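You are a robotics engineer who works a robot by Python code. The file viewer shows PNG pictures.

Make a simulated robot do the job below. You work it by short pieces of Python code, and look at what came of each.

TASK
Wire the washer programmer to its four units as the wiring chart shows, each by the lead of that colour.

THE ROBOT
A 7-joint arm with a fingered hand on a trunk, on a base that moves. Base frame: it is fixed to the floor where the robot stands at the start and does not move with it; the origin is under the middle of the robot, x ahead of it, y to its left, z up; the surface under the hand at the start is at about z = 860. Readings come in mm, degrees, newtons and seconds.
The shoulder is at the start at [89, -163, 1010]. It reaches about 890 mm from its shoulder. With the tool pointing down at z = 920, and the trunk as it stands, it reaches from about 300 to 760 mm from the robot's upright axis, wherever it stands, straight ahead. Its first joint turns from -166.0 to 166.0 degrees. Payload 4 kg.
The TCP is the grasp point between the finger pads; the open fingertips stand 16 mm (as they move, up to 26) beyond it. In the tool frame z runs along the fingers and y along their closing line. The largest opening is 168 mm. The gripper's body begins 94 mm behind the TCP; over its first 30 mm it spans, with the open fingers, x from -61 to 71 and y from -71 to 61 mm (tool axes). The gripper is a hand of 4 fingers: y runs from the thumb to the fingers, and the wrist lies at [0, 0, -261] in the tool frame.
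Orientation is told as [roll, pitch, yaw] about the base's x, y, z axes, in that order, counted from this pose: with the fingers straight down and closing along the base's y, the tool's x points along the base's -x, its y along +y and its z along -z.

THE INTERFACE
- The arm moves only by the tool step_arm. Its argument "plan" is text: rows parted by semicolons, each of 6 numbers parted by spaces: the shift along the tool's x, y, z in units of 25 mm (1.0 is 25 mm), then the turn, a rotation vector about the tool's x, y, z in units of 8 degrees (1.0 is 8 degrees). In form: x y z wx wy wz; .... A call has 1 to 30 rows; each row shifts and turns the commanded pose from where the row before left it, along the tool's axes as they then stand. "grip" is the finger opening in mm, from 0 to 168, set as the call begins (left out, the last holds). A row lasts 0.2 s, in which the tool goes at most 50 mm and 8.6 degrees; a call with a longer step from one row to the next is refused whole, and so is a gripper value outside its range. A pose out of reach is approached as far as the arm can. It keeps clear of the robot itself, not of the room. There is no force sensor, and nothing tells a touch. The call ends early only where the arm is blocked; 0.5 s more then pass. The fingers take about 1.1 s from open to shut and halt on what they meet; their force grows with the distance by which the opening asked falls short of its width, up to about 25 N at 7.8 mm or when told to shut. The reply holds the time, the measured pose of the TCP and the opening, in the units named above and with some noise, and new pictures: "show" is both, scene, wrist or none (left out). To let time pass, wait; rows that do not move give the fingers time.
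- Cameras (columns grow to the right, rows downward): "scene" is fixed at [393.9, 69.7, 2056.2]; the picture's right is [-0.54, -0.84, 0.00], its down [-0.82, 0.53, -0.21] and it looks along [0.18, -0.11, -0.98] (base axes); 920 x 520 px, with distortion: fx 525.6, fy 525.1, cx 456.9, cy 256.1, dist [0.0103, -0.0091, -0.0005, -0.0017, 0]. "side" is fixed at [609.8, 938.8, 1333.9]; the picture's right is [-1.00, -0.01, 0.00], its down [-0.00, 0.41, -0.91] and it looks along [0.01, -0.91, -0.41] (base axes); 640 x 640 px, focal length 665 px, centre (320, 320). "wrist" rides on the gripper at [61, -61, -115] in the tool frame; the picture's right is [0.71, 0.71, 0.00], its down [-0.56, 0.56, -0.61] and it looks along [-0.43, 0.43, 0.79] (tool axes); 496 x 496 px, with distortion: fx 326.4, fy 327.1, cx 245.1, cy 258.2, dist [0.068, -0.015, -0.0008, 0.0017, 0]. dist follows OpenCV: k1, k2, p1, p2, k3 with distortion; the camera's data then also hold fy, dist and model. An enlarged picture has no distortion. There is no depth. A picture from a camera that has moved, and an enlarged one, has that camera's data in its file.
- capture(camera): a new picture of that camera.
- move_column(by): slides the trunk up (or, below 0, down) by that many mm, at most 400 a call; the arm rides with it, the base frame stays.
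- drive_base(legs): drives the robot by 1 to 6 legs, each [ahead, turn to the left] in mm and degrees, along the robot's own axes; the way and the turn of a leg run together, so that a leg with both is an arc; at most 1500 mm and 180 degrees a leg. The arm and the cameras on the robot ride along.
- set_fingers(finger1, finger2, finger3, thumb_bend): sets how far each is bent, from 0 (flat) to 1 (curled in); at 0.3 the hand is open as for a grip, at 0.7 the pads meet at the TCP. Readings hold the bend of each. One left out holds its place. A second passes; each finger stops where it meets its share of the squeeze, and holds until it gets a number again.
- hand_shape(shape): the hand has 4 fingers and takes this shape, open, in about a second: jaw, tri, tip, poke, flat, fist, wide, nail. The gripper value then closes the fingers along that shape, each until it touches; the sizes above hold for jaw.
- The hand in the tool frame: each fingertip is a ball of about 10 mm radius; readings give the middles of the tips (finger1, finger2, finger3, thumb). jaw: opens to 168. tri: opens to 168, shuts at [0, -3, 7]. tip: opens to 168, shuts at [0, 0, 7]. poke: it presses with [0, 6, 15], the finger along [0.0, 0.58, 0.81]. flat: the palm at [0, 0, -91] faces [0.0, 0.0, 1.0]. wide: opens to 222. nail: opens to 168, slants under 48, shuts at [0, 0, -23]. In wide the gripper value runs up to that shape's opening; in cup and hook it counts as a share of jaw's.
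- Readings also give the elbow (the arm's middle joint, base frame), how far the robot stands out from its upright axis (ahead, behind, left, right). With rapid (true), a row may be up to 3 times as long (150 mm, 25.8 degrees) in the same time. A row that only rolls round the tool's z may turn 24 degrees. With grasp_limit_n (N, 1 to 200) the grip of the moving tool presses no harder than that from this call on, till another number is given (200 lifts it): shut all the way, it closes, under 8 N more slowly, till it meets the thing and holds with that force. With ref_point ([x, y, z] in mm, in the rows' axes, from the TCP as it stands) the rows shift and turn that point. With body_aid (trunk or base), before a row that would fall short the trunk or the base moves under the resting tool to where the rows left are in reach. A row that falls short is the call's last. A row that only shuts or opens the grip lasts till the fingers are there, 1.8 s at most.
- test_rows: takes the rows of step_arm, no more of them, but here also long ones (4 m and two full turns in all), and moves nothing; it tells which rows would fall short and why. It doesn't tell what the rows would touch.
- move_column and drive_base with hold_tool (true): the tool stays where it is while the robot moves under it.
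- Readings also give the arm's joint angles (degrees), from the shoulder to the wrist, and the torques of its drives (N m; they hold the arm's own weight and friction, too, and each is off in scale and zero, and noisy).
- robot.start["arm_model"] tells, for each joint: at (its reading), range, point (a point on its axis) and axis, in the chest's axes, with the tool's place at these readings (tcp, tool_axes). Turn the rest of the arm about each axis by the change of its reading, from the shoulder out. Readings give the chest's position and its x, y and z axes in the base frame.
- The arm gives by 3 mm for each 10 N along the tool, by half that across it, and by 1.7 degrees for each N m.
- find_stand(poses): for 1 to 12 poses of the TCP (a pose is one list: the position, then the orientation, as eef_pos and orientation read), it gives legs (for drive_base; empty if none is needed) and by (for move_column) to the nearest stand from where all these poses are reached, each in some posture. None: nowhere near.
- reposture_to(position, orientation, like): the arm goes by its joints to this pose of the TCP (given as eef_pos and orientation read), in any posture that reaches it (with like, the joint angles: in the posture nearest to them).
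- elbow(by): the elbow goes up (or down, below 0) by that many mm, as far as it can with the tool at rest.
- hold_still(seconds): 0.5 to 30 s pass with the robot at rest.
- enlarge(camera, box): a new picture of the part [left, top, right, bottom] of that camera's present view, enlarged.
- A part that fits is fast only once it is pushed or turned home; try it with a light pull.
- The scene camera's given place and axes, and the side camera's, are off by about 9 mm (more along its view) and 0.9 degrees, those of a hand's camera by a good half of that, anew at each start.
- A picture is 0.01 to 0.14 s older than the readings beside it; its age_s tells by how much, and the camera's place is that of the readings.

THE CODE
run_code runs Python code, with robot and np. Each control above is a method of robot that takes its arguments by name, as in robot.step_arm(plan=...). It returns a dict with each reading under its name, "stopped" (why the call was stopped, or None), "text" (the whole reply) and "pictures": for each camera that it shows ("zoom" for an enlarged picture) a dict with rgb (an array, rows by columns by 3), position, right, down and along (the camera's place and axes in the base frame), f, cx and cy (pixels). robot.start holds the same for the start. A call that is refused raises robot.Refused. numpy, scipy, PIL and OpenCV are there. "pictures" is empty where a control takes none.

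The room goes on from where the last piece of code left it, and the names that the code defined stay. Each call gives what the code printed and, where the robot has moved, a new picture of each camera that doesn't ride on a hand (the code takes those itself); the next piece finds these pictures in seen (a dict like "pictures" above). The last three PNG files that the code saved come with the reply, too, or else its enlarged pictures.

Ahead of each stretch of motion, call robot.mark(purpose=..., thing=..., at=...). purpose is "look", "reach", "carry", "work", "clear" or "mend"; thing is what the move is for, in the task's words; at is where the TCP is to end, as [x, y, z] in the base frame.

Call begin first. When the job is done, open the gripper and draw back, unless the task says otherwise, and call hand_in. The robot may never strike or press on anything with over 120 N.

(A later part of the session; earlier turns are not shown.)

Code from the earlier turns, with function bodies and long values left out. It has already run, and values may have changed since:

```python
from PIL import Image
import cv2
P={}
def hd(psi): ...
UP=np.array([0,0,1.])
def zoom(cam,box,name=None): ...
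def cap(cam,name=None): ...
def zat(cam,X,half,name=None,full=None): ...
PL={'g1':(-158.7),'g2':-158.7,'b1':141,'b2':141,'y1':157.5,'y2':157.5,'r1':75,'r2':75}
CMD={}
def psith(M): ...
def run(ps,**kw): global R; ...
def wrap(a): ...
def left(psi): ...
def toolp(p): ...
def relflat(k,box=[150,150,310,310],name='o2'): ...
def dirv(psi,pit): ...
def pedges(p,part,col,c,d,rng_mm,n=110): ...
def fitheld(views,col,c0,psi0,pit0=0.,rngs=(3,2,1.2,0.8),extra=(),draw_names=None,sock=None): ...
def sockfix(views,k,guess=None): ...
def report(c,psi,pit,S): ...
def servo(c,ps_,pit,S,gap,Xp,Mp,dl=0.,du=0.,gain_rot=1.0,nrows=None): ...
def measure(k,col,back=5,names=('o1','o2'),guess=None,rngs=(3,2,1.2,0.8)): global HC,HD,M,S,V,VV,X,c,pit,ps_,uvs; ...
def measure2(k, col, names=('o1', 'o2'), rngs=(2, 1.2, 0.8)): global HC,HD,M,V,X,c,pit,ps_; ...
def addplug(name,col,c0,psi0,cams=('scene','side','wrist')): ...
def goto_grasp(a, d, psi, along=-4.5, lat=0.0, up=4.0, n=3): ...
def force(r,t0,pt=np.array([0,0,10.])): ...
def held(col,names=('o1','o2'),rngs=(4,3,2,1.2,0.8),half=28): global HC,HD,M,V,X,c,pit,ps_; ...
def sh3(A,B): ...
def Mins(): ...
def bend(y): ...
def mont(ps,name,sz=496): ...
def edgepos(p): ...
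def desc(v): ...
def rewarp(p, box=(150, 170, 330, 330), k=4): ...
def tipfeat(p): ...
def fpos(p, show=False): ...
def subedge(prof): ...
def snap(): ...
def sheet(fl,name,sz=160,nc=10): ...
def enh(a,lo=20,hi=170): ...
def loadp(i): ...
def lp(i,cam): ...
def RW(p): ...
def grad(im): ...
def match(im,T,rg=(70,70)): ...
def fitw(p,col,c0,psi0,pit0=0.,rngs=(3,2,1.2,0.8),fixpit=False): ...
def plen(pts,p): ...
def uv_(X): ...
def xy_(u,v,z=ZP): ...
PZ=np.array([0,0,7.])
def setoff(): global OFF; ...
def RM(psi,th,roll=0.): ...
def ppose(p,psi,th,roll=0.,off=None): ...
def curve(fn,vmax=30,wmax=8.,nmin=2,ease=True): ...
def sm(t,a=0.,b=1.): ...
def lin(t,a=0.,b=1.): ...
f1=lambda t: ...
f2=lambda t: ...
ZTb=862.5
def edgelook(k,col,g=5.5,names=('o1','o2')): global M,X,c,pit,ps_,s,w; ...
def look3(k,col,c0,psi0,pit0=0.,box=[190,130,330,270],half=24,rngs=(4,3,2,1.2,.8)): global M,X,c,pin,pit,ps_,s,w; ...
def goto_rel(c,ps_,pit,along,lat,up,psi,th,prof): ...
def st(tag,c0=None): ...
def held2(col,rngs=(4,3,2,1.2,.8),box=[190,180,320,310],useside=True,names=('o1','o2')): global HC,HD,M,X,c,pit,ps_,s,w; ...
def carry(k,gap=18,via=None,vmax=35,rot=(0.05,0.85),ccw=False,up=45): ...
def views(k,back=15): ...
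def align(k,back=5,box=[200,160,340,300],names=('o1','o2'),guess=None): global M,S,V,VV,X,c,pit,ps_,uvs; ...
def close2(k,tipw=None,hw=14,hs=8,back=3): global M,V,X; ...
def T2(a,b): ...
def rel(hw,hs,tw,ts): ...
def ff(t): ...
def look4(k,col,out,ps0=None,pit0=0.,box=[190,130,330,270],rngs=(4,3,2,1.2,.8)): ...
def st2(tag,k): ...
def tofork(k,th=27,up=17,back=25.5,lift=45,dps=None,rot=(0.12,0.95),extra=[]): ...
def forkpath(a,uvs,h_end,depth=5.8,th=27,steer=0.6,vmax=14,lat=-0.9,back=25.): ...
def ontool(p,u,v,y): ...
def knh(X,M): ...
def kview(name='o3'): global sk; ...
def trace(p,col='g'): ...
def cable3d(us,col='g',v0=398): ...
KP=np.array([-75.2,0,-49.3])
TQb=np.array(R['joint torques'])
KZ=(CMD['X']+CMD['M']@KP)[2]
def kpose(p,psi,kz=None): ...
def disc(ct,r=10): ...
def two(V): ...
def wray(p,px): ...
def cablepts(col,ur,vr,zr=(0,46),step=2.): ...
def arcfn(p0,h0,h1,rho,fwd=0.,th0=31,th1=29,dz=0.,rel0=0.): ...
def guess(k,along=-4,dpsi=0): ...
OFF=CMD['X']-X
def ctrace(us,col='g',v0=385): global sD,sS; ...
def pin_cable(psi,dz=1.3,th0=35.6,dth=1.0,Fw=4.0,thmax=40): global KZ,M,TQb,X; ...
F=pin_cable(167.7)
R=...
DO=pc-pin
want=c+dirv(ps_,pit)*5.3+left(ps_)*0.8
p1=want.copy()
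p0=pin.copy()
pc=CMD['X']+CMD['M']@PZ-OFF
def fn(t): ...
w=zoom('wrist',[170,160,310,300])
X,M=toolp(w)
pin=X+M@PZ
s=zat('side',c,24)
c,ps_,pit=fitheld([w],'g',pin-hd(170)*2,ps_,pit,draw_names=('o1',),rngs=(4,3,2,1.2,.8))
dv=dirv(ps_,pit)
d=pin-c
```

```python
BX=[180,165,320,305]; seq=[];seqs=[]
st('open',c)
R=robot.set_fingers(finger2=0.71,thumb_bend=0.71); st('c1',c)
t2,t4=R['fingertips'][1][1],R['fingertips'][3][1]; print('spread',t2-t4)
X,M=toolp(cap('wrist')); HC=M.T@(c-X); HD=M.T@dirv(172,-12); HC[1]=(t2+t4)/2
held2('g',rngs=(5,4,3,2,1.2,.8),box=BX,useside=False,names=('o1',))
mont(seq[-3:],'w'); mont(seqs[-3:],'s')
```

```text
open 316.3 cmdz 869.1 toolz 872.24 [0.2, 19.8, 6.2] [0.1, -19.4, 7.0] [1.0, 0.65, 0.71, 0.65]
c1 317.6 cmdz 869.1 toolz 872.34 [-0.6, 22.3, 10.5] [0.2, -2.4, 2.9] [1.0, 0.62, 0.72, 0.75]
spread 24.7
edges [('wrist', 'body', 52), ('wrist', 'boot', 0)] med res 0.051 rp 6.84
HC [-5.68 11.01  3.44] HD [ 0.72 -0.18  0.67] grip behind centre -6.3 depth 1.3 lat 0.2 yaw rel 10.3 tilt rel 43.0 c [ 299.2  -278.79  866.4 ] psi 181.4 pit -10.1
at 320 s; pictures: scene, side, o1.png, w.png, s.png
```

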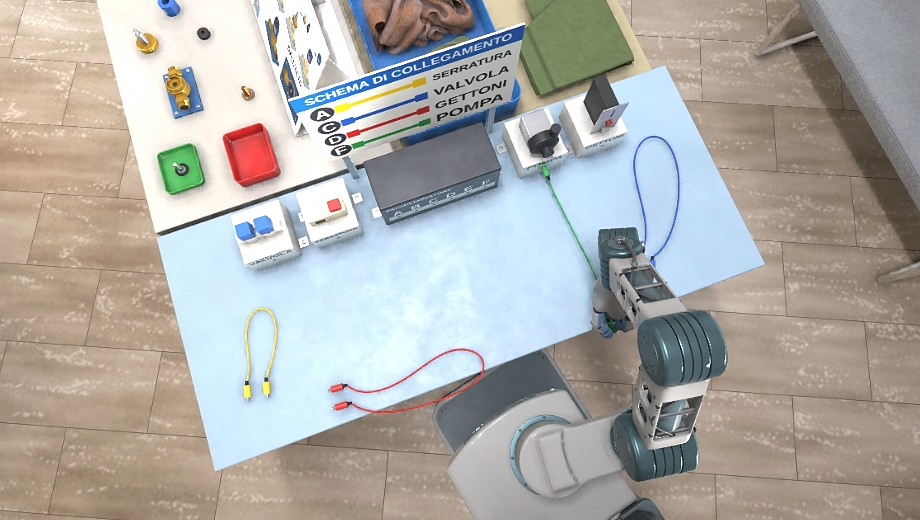

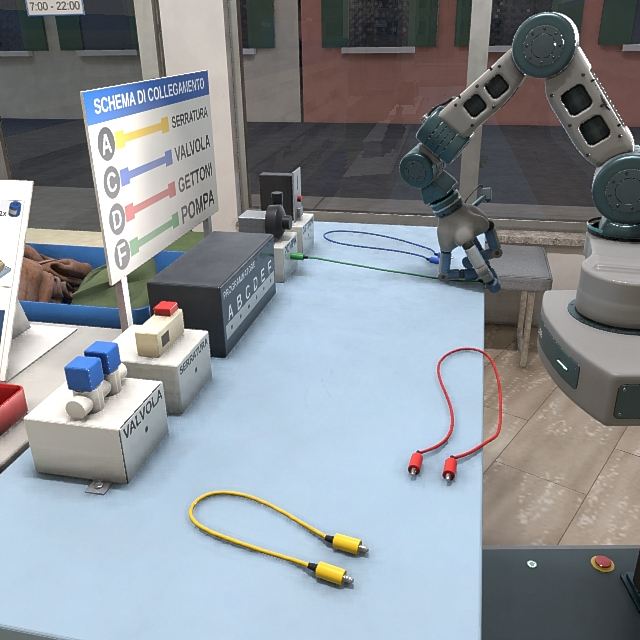

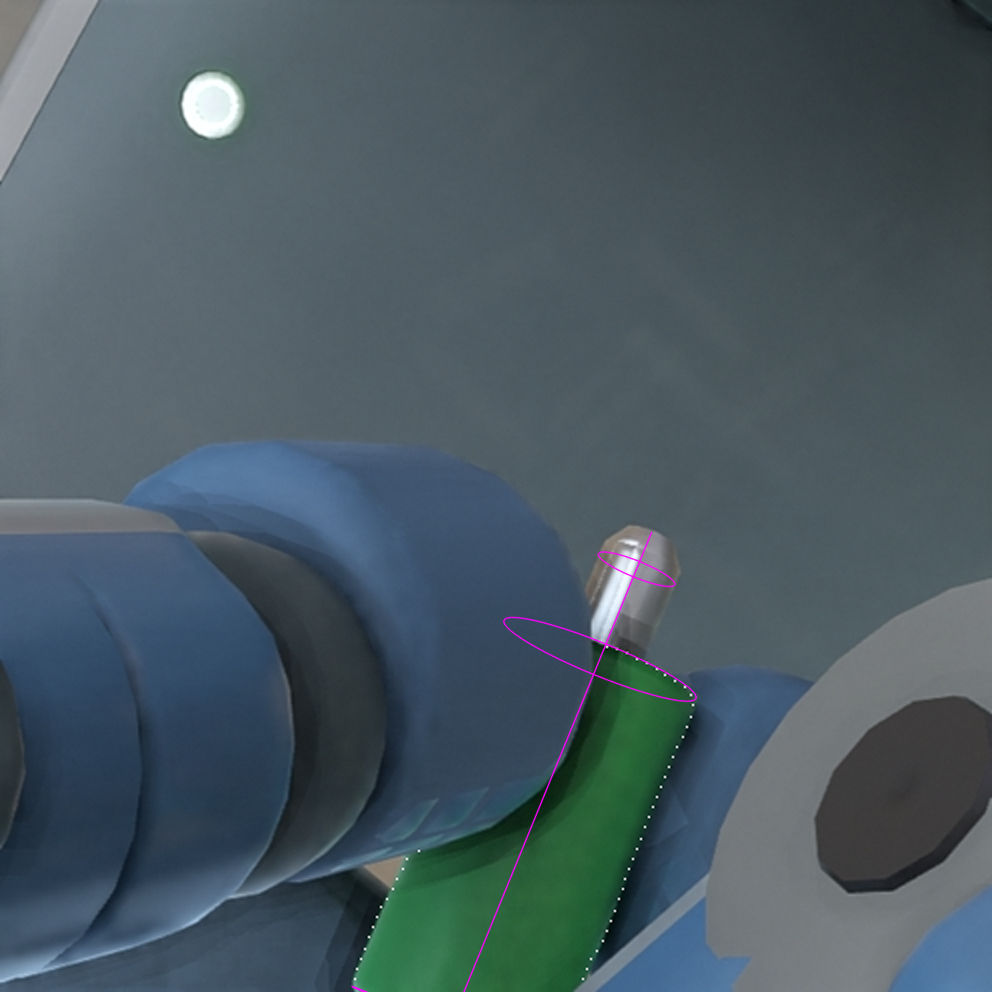

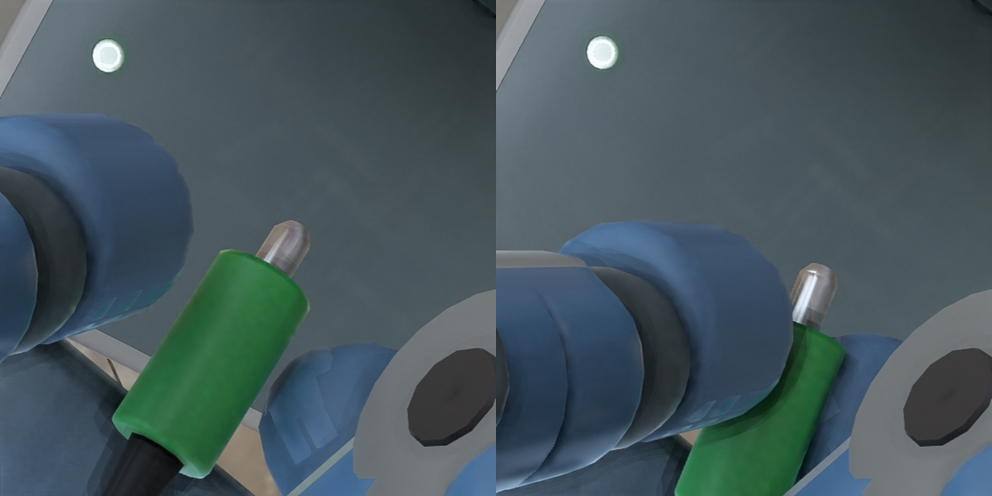

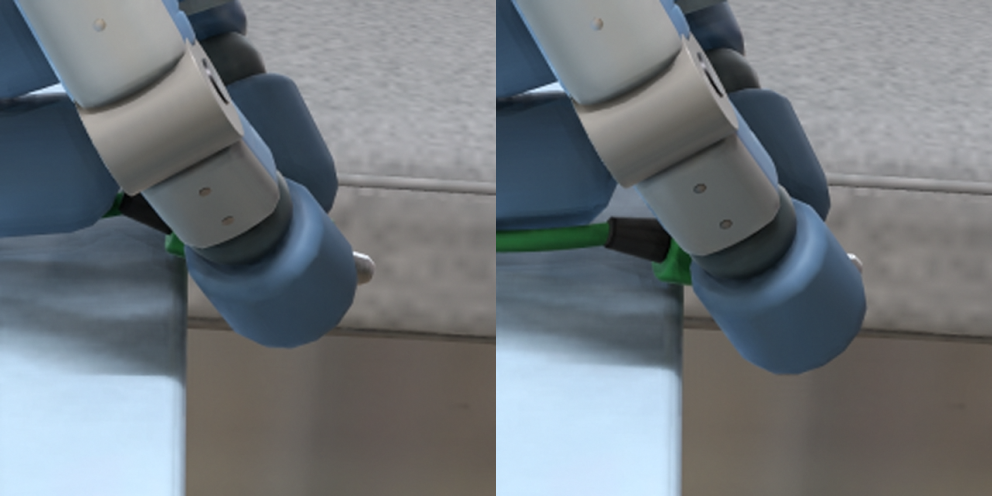

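```python
robot.mark(purpose='mend',thing='green lead, second plug (grip too far forward)',at=CMD['X'].round().tolist())
R=robot.set_fingers(finger2=bend(20),thumb_bend=bend(19)); print(R['fingertips'])
def lookw(col,c0,ps0,pit0,box=[170,160,310,300],rngs=(5,4,3,2,1.2,.8),sc=None):
    global w,X,M,pin,s,c,ps_,pit
    w=zoom('wrist',box); X,M=toolp(w); pin=X+M@PZ; s=zat('side',pin if sc is None else sc,24); Image.fromarray(cv2.resize(s['rgb'],(1280,1280),interpolation=cv2.INTER_CUBIC)).save('o2.png')
    c,ps_,pit=fitheld([w],col,c0,ps0,pit0,draw_names=('o1',),rngs=rngs); dv=dirv(ps_,pit); d=pin-c
    print('psi %.1f pit %.1f pinch along %.1f left %.1f up %.1f'%(ps_,pit,d@dv,d@left(ps_),d@np.cross(dv,left(ps_))),R['fingertips'][1],R['fingertips'][3])
X,M=toolp(cap('wrist')); SC0=xy_(-8.8,378.5,867.4)
lookw('g',X+M@PZ-hd(171)*4,172,-12,rngs=(7,5,4,3,2,1.2,.8),sc=SC0); print(force(R,TQb,KP))
```

```text
[[-24.2, 0.0, -52.8], [0.0, 21.3, 7.4], [-23.9, 0.8, -24.2], [0.4, -20.0, 7.3]]
edges [('wrist', 'body', 97), ('wrist', 'boot', 8)] med res 0.048 rp 6.75
psi 170.5 pit -6.4 pinch along 5.0 left 3.7 up 0.7 [0.0, 21.3, 7.4] [0.4, -20.0, 7.3]
[2.3 0.9 3.3]
at 322 s; pictures: scene, side, o2.png, o1.png
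```

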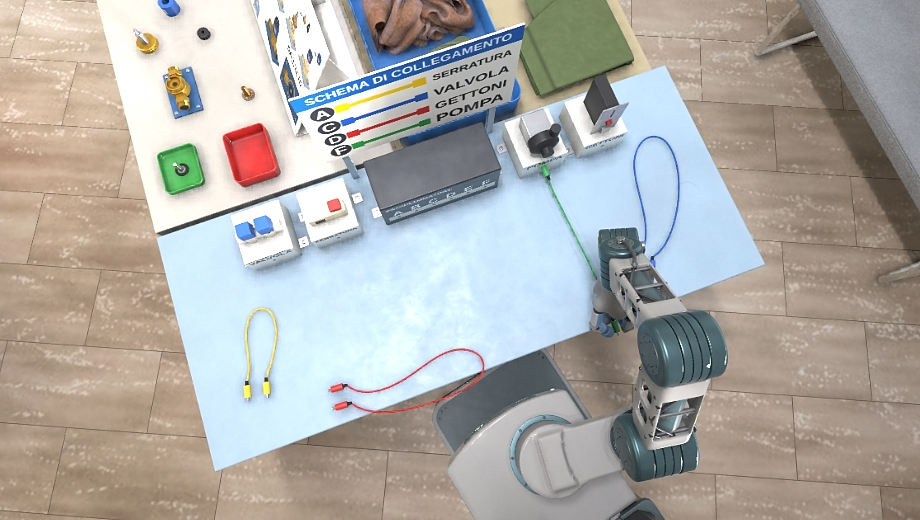

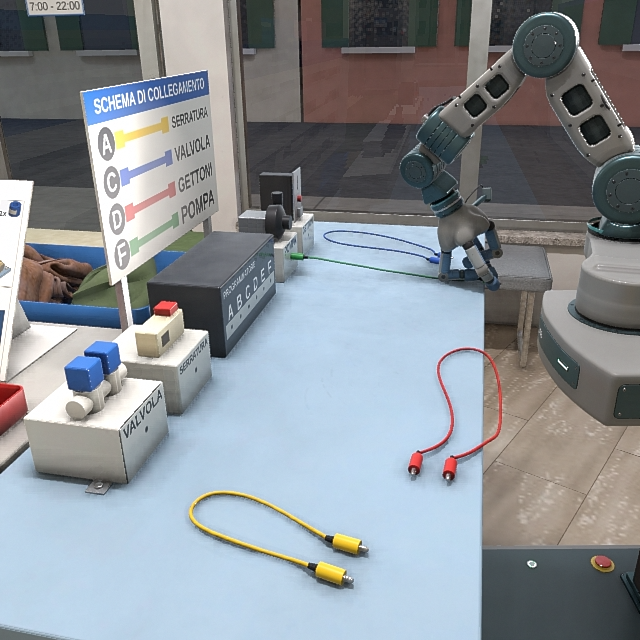

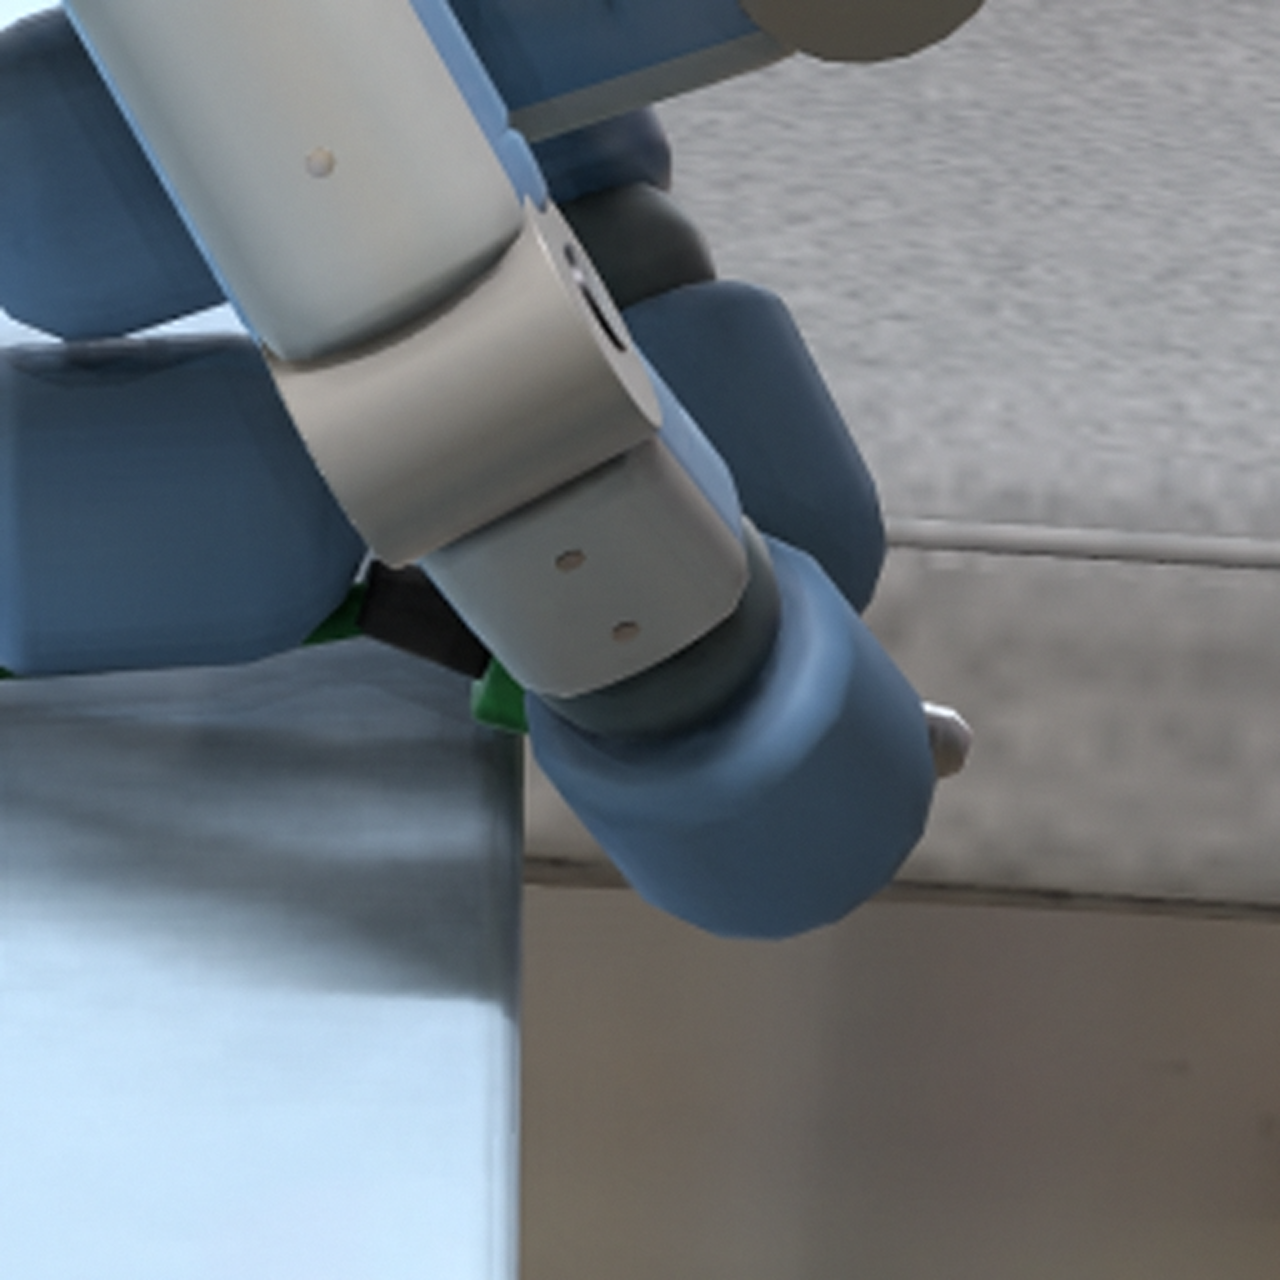

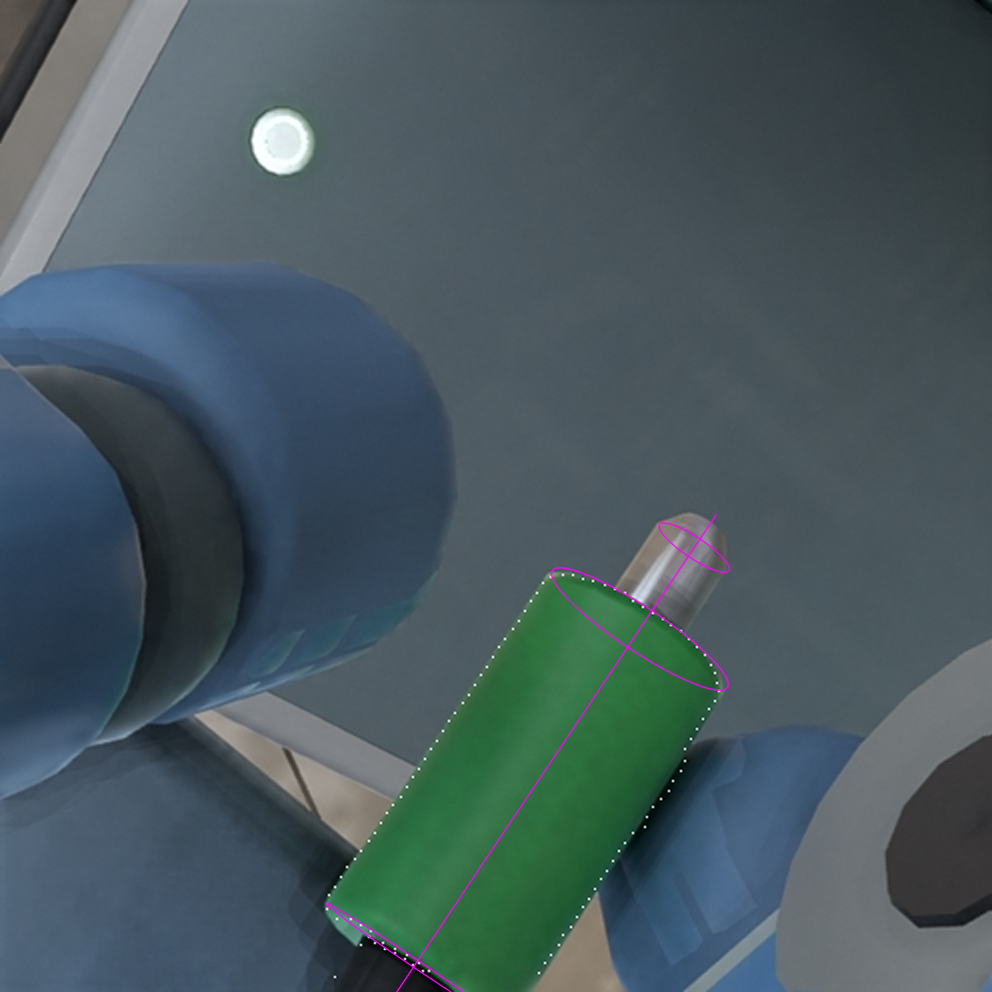

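```python
R=robot.set_fingers(finger2=0.71,thumb_bend=bend(11.5)); print(R['fingertips'],R['bend'])
t2,t4=R['fingertips'][1][1],R['fingertips'][3][1]; print('spread',t2-t4)
X,M=toolp(cap('wrist')); HC=M.T@(c-X); HD=M.T@dirv(172,-10); HC[1]=(t2+t4)/2
held2('g',rngs=(5,4,3,2,1.2,.8),box=[180,175,320,315],useside=False,names=('o1',))
s=zat('side',SC0,24); Image.fromarray(cv2.resize(s['rgb'],(1280,1280),interpolation=cv2.INTER_CUBIC)).save('o2.png')
```

```text
[[-24.2, 0.0, -52.8], [0.1, 18.5, 9.6], [-23.9, 0.8, -24.2], [0.6, -8.7, 4.6]] [1.0, 0.65, 0.71, 0.73]
spread 27.2
edges [('wrist', 'body', 83), ('wrist', 'boot', 12)] med res 0.076 rp 6.64
HC [-4.5   5.98  2.03] HD [ 0.73 -0.15  0.67] grip behind centre -7.1 depth -0.5 lat -0.0 yaw rel 8.5 tilt rel 42.3 c [ 297.7  -285.15  867.55] psi 179.5 pit -9.4
at 328 s; pictures: scene, side, o1.png, o2.png
```

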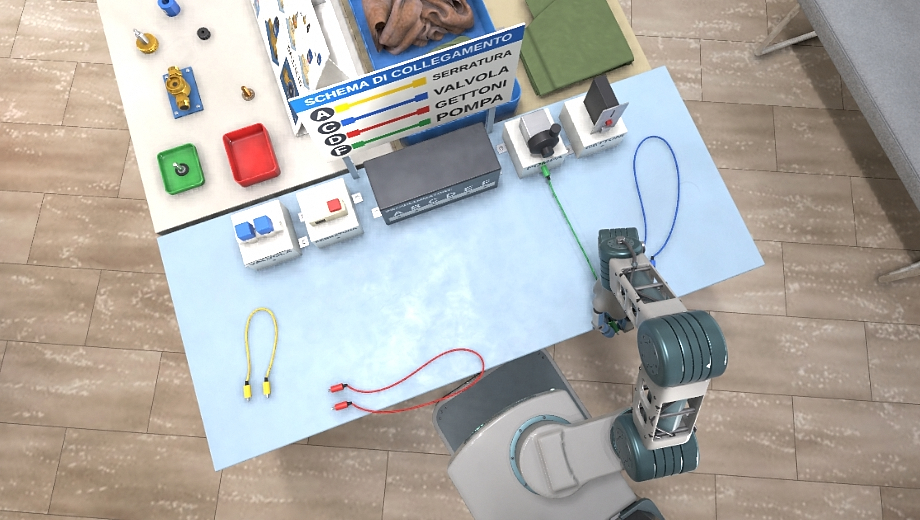

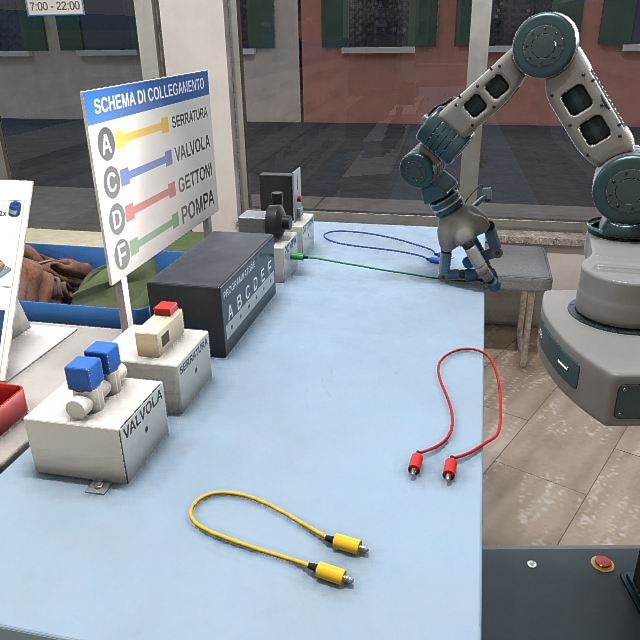

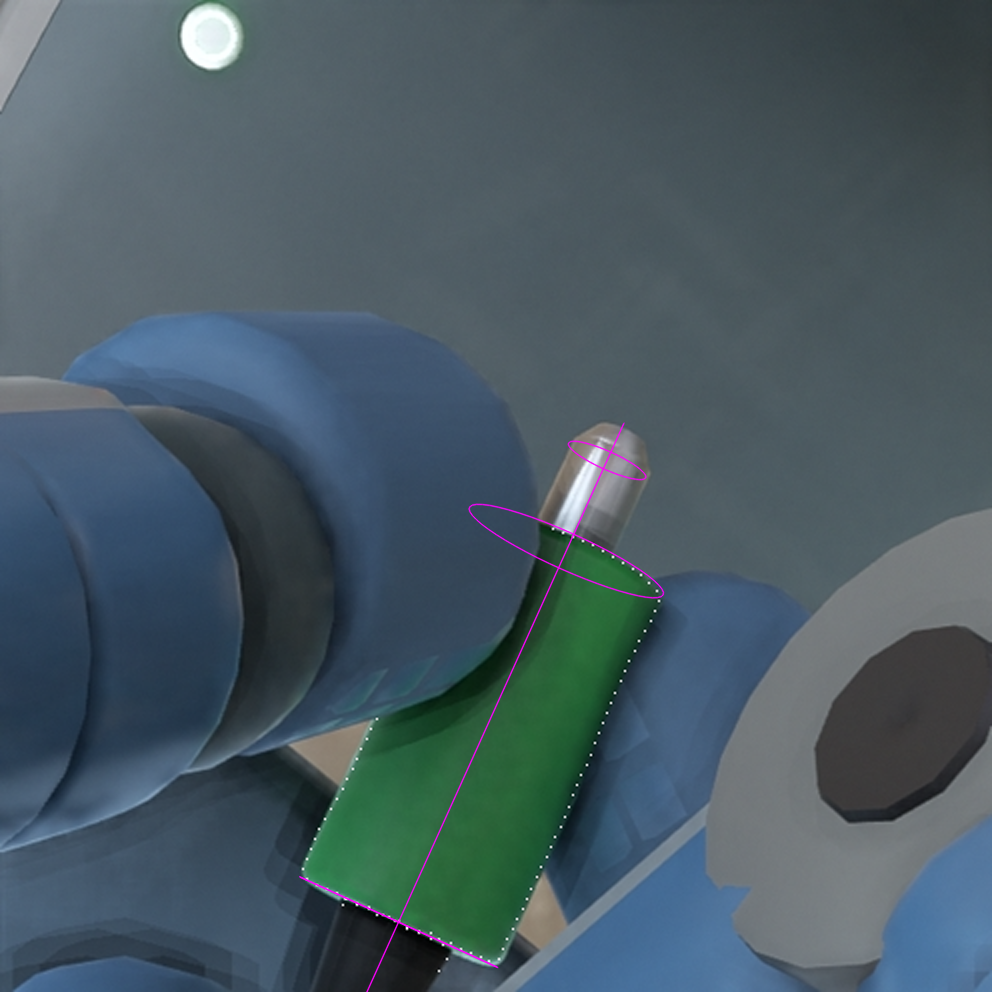

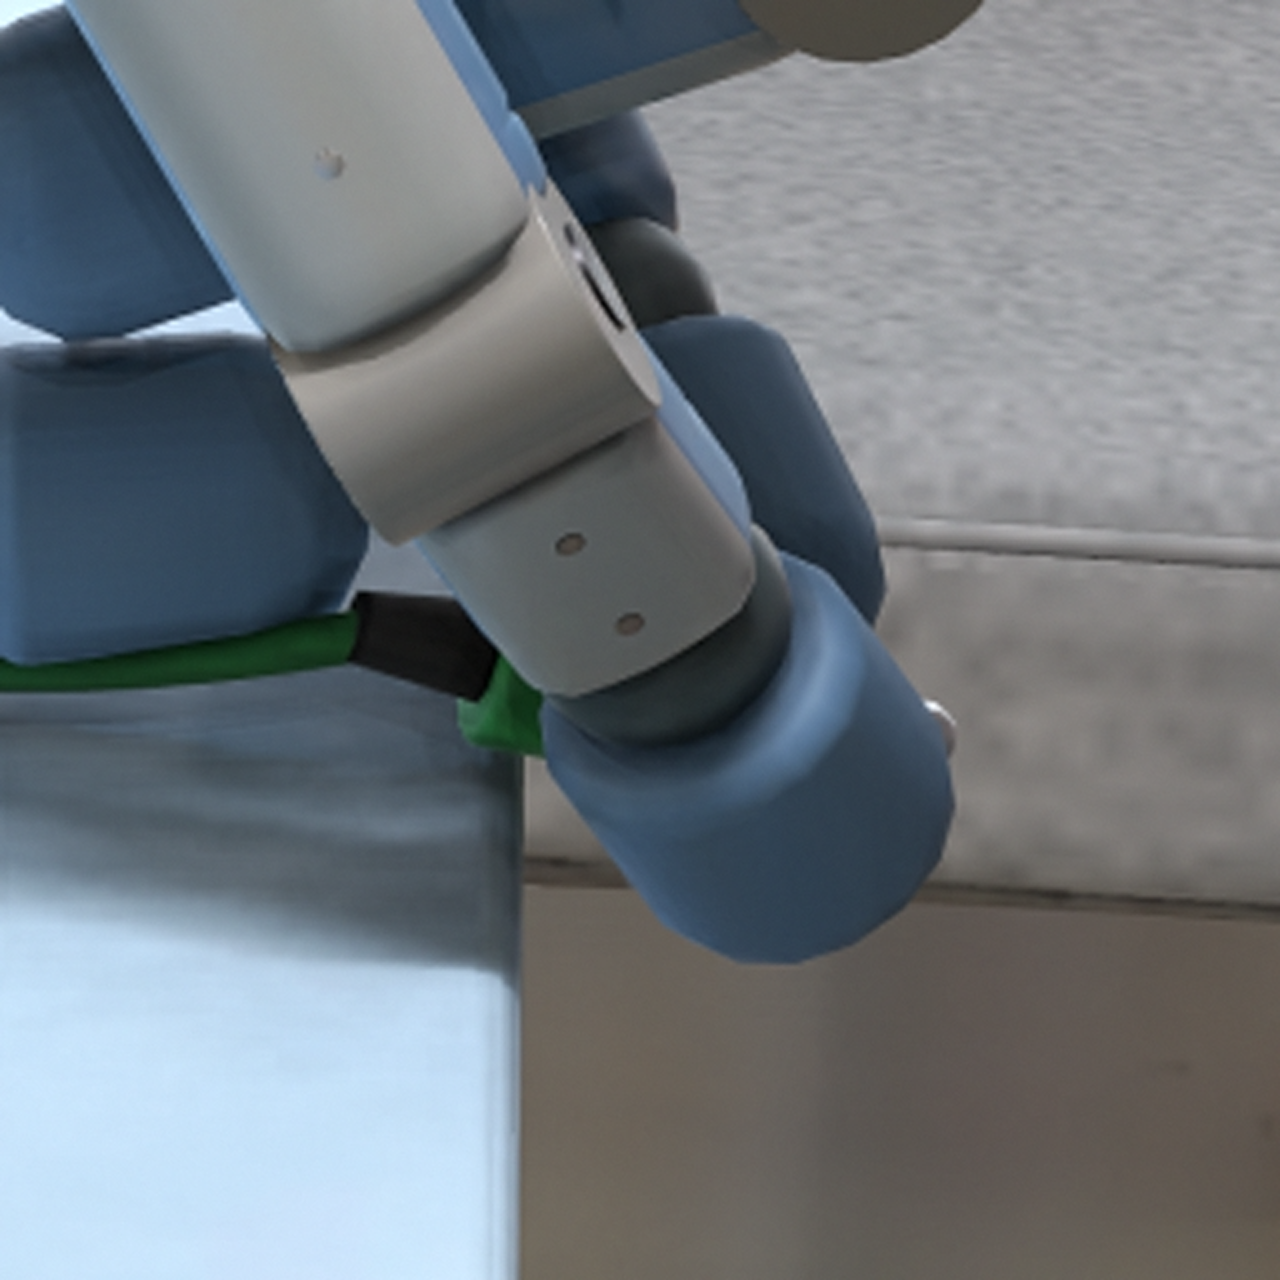

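```python
robot.mark(purpose='mend',thing='green lead, second plug (grip too far forward)',at=[338.,-280.,880.])
R=robot.set_fingers(finger2=bend(20),thumb_bend=bend(19))
X,M=toolp(cap('wrist')); pin=X+M@PZ; OFF=np.array([1.3,1.8,-0.8]); pc=CMD['X']+CMD['M']@PZ-OFF; p0_,t0_=psith(CMD['M']); print(uv_(pc),pc[2]-ZTb,t0_)
p1=xy_(31,387,ZTb+14.5)
def fn(t):
    p=pc+(p1-pc)*sm(t,.15,1); p[2]=pc[2]+(p1[2]-pc[2])*sm(t,0,.4); return ppose(p,171,t0_+(31-t0_)*t)
run(curve(fn,vmax=11))
P['g2']=xy_(6,383); PL['g2']=177.
a,d=relflat('g2',[190,110,350,270],name='o1'); print(uv_(a[0]),R['fingertips'])
```

```text
[-17.36 377.64] 1.5131834164125166 33.01887833817598
t 331.8 pos [339.6, -290.1, 882.7] err [-2.19, -0.91, 0.5] [0.15, 0.38, -0.05] q [104.0, -84.3, 31.0, 106.7, 18.2, 72.5, -116.6] stopped None
g2 [ 306.88 -290.44  869.27] 187.5 (90, 0.06452955435305371) pinch rel: along -30.2 left 2.6 up 8.5 psi tool 170.8 tcp [ 340.71 -289.69  883.79]
[  1.66 380.51] [[-24.2, 0.0, -52.8], [0.5, 20.4, 7.2], [-23.1, 0.3, -25.0], [0.2, -20.2, 5.7]]
at 332 s; pictures: scene, side, o1.png
```

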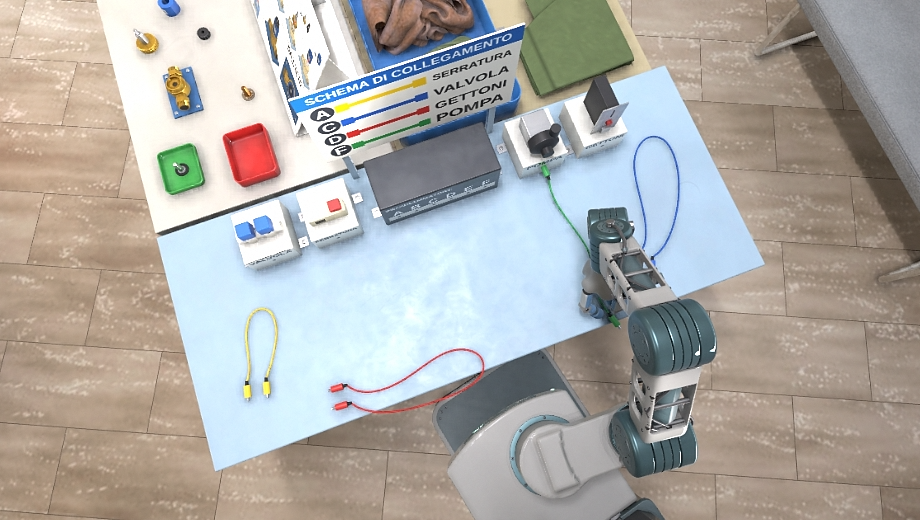

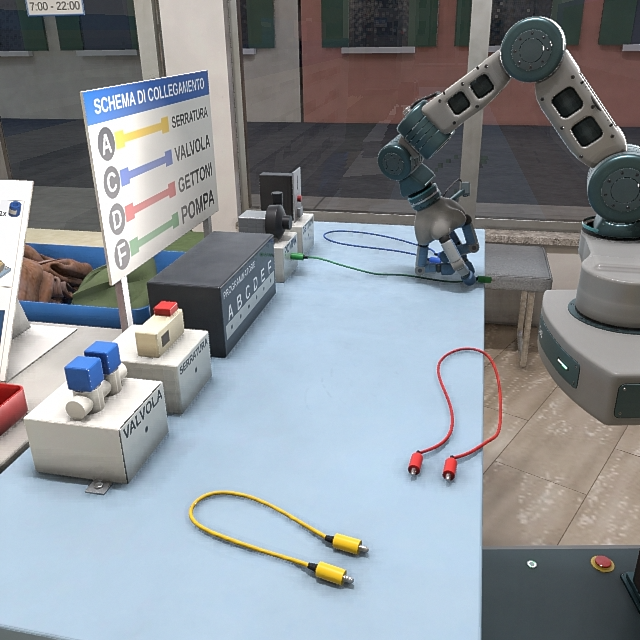

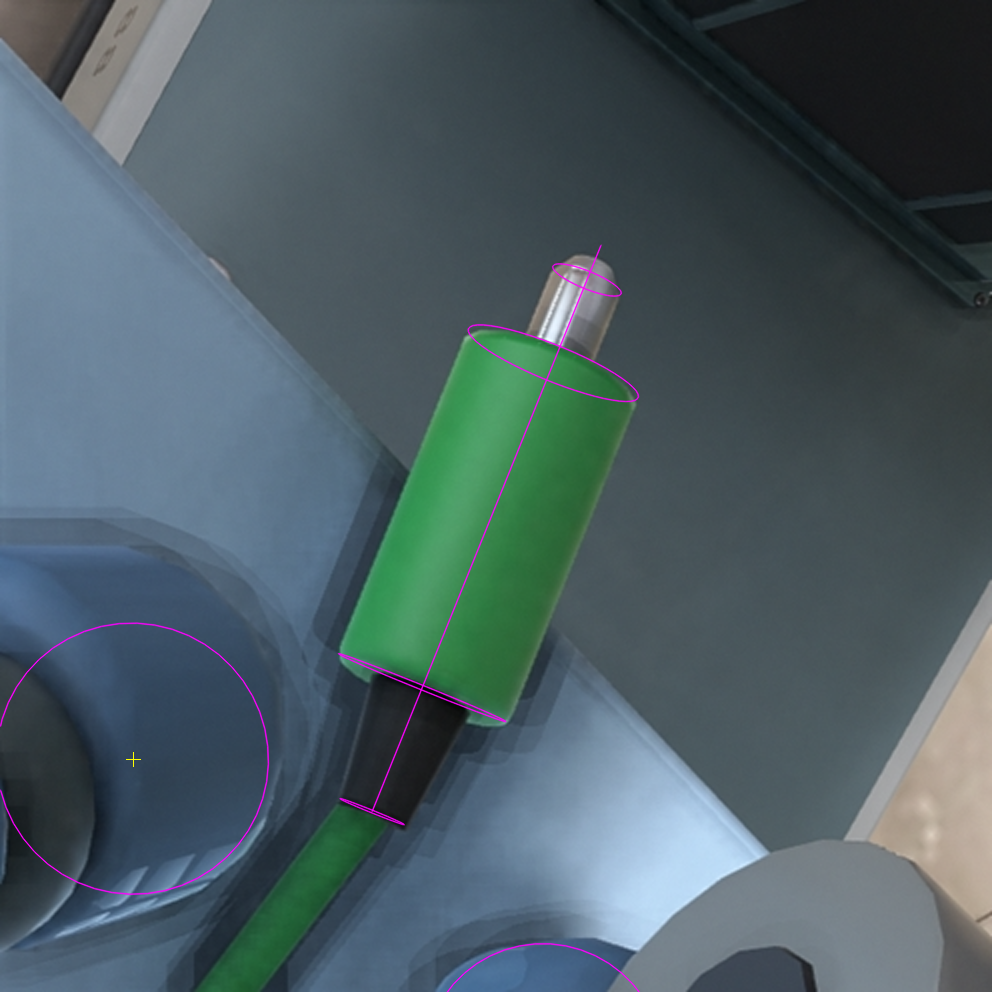

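```python
R=robot.set_fingers(finger2=bend(11.5),thumb_bend=bend(11.3)); print(R['fingertips'])
X,M=toolp(cap('wrist')); pin=X+M@PZ; OFF=CMD['X']-X; print(OFF,uv_(pin),pin[2]-ZTb)
p0=pin.copy(); p1=xy_(7.8,395,ZTb+13.0)
robot.mark(purpose='carry',thing='green lead, second plug (to the edge)',at=ppose(p1,167.3,34)[0].round().tolist())
def fn(t):
    p=p0+(p1-p0)*t; p[2]=p0[2]+(p1[2]-p0[2])*sm(t,0,.35); return ppose(p,171-3.7*t,31+3.5*t)
run(curve(fn,vmax=7))
look3('g2','g',xy_(-10,392,ZTb+5),174.,-10,box=[190,130,330,270],rngs=(6,4,3,2,1.2,.8))
ctrace([30,45,105,120,135,150,165,180,210,240,300],v0=395)
print(uv_(knh(X,M)),knh(X,M)[2]-ZTb)
```

```text
[[-24.2, 0.0, -52.8], [0.0, 13.2, 7.2], [-23.1, 0.3, -25.0], [0.2, -10.5, 7.2]]
[ 1.27  0.51 -1.48] [ 30.73 388.28] 15.192460703000393
t 334.1 pos [317.7, -278.2, 879.8] err [-3.44, -0.23, 0.01] [0.0, 0.0, 0.4] q [105.0, -84.6, 31.2, 108.9, 15.8, 73.6, -111.7] stopped None
edges [('wrist', 'body', 65), ('wrist', 'boot', 12), ('side', 'body', 71), ('side', 'boot', 0)] med res 0.078 rp 6.56
c [ 298.87 -276.09  867.09] uv [ -9.26 392.79] psi 173.1 pit -11.2 pinch along -19.4 left -0.8 up 2.9 pinch uv [  9.02 395.37] z 11.2 [0.3, 11.6, 7.2] [0.0, -12.3, 5.5]
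[(30.0, 395.1, 6.3), (45.0, None, None), (105.0, None, None), (120.0, None, None), (135.0, 388.1, 7.6), (150.0, 387.4, 8.4), (165.0, 387.3, 9.1), (180.0, 388.4, 9.9), (210.0, 391.7, 13.1), (240.0, 396.1, 20.2), (300.0, 404.3, 33.8)]
[102.87 395.35] 5.187617953113545
at 334 s; pictures: scene, side, o1.png, o2.png
```

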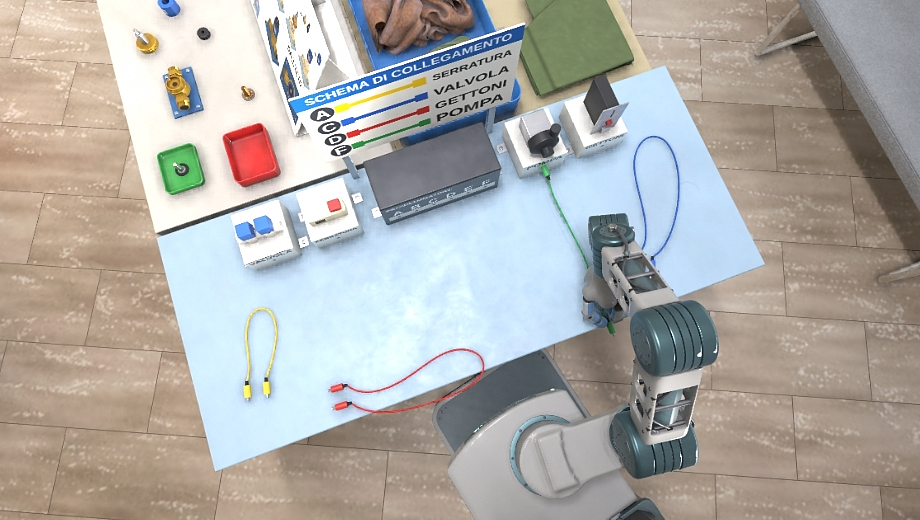

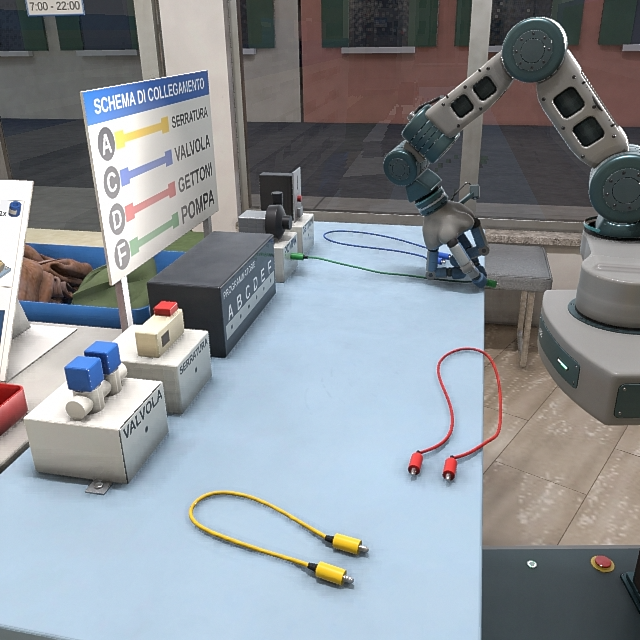

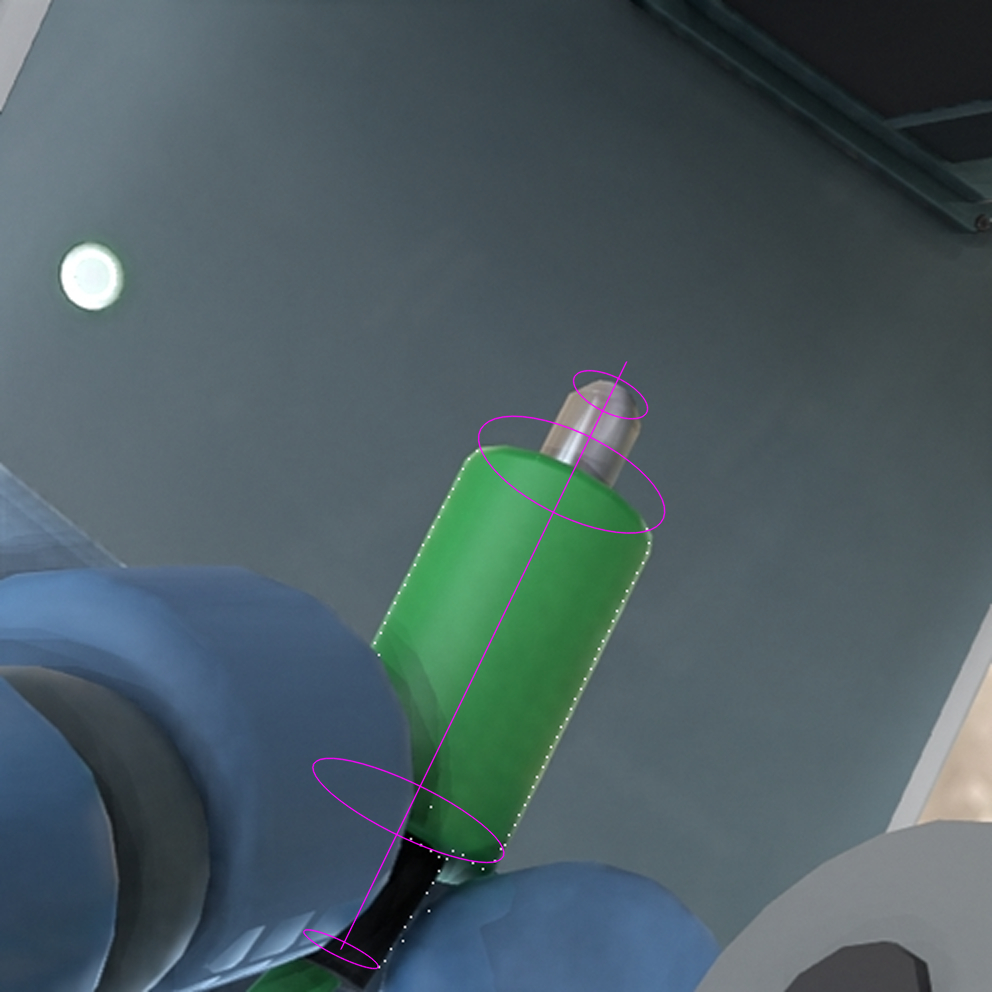

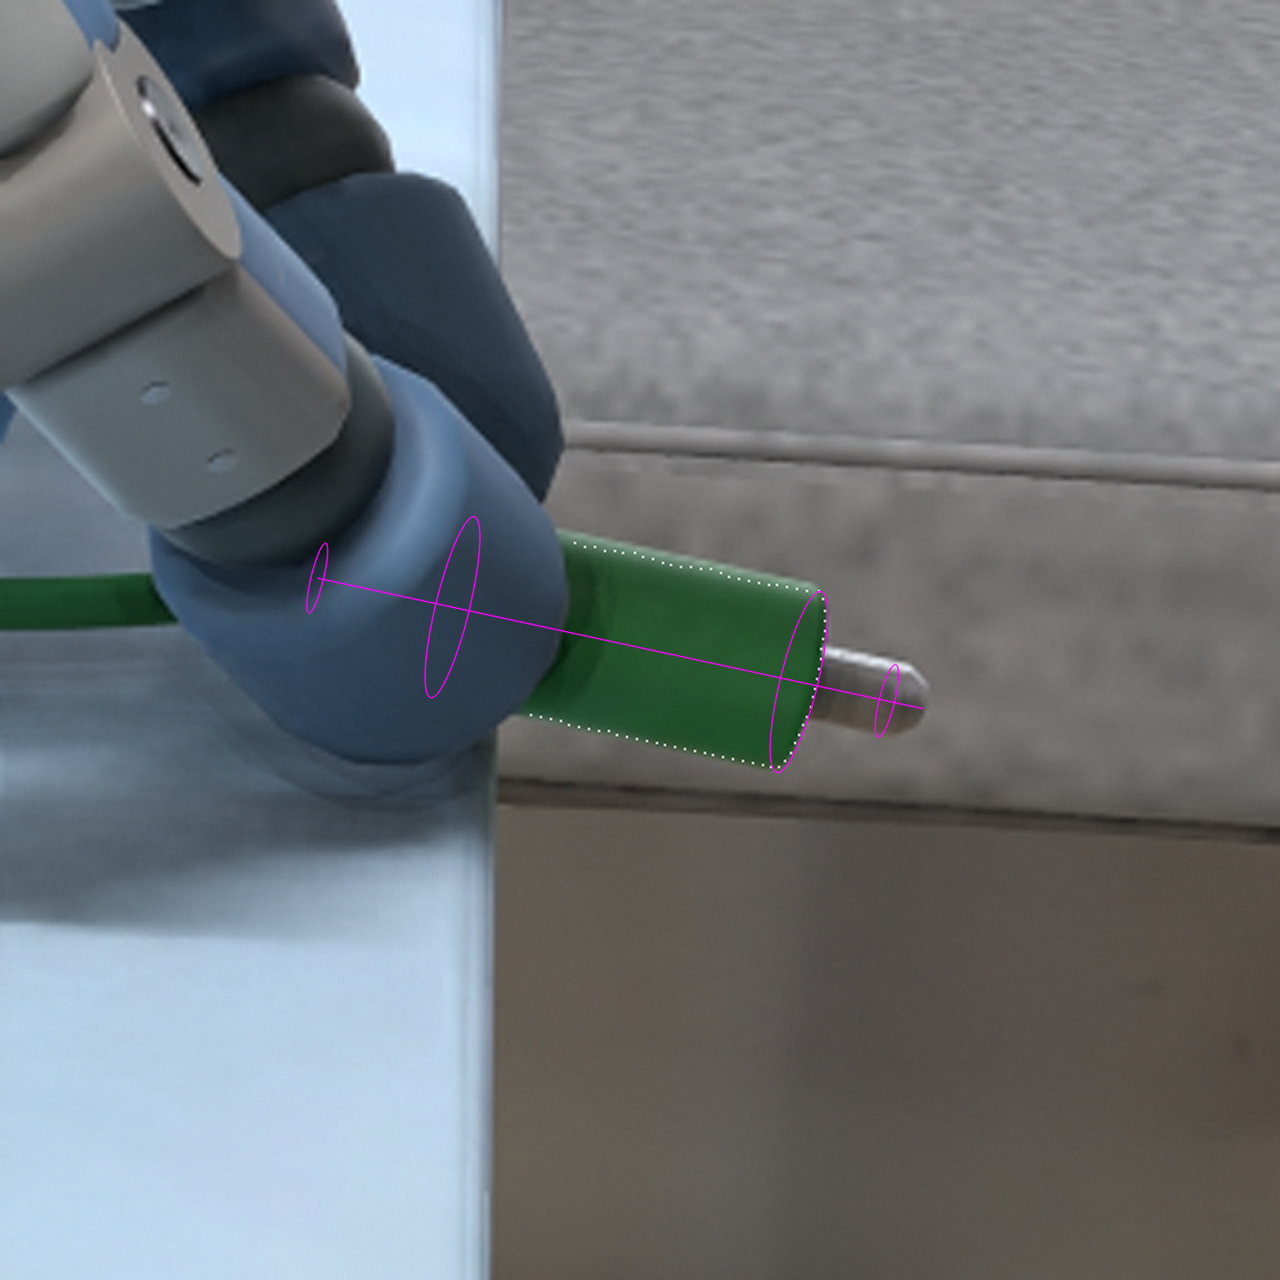

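```python
robot.mark(purpose='reach',thing='green lead, second plug',at=[299.,-276.,872.])
F=pin_cable(164.8,dz=1.3,th0=35.6)
if F[2]>=4:
    R=robot.set_fingers(finger2=bend(19.5),thumb_bend=bend(19.5))
    look3('g2','g',c,ps_,pit,box=[190,130,330,270],rngs=(5,4,3,2,1.2,.8)); print(force(R,TQb,KP))
```

```text
t 335.3 pos [318.2, -279.2, 882.3] err [-3.0, -1.04, 1.29] [0.08, -0.02, 0.14] q [104.7, -83.1, 32.0, 107.6, 14.7, 75.3, -109.5] stopped None
knuckle [102.67 391.31] 6.790221302396503 14.595973324035299
t 336.2 pos [319.6, -279.0, 882.8] err [-1.97, -0.74, 2.08] [0.06, -0.39, 0.27] q [101.8, -80.8, 34.5, 105.8, 17.9, 78.2, -112.2] stopped None
39.55745201365641 knuckle [104.25 390.77] 1.137457116201631 14.88993498029879 (np.float64(164.91427637540025), np.float64(39.11049173575025)) [-0.6 -0.2  2.8]
t 337.1 pos [320.0, -278.2, 883.3] err [-1.63, 0.08, 2.63] [-0.12, -0.44, -0.0] q [101.3, -80.5, 34.8, 105.6, 18.6, 78.6, -112.7] stopped None
40.15745201365641 knuckle [103.76 390.99] 1.9797594184316267 16.646529270151063 (np.float64(164.94994347501435), np.float64(39.66866373662342)) [-1.4  0.7  5. ]
edges [('wrist', 'body', 75), ('wrist', 'boot', 14), ('side', 'body', 71), ('side', 'boot', 0)] med res 0.072 rp 6.5
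c [ 300.44 -277.8   867.65] uv [ -7.35 391.46] psi 177.2 pit -12.4 pinch along -19.7 left -0.8 up 7.3 pinch uv [  9.94 395.17] z 16.5 [-0.6, 19.3, 6.3] [-0.3, -19.5, 7.2]
[-0.8  0.7  3.6]
at 338 s; pictures: scene, side, o1.png, o2.png
```

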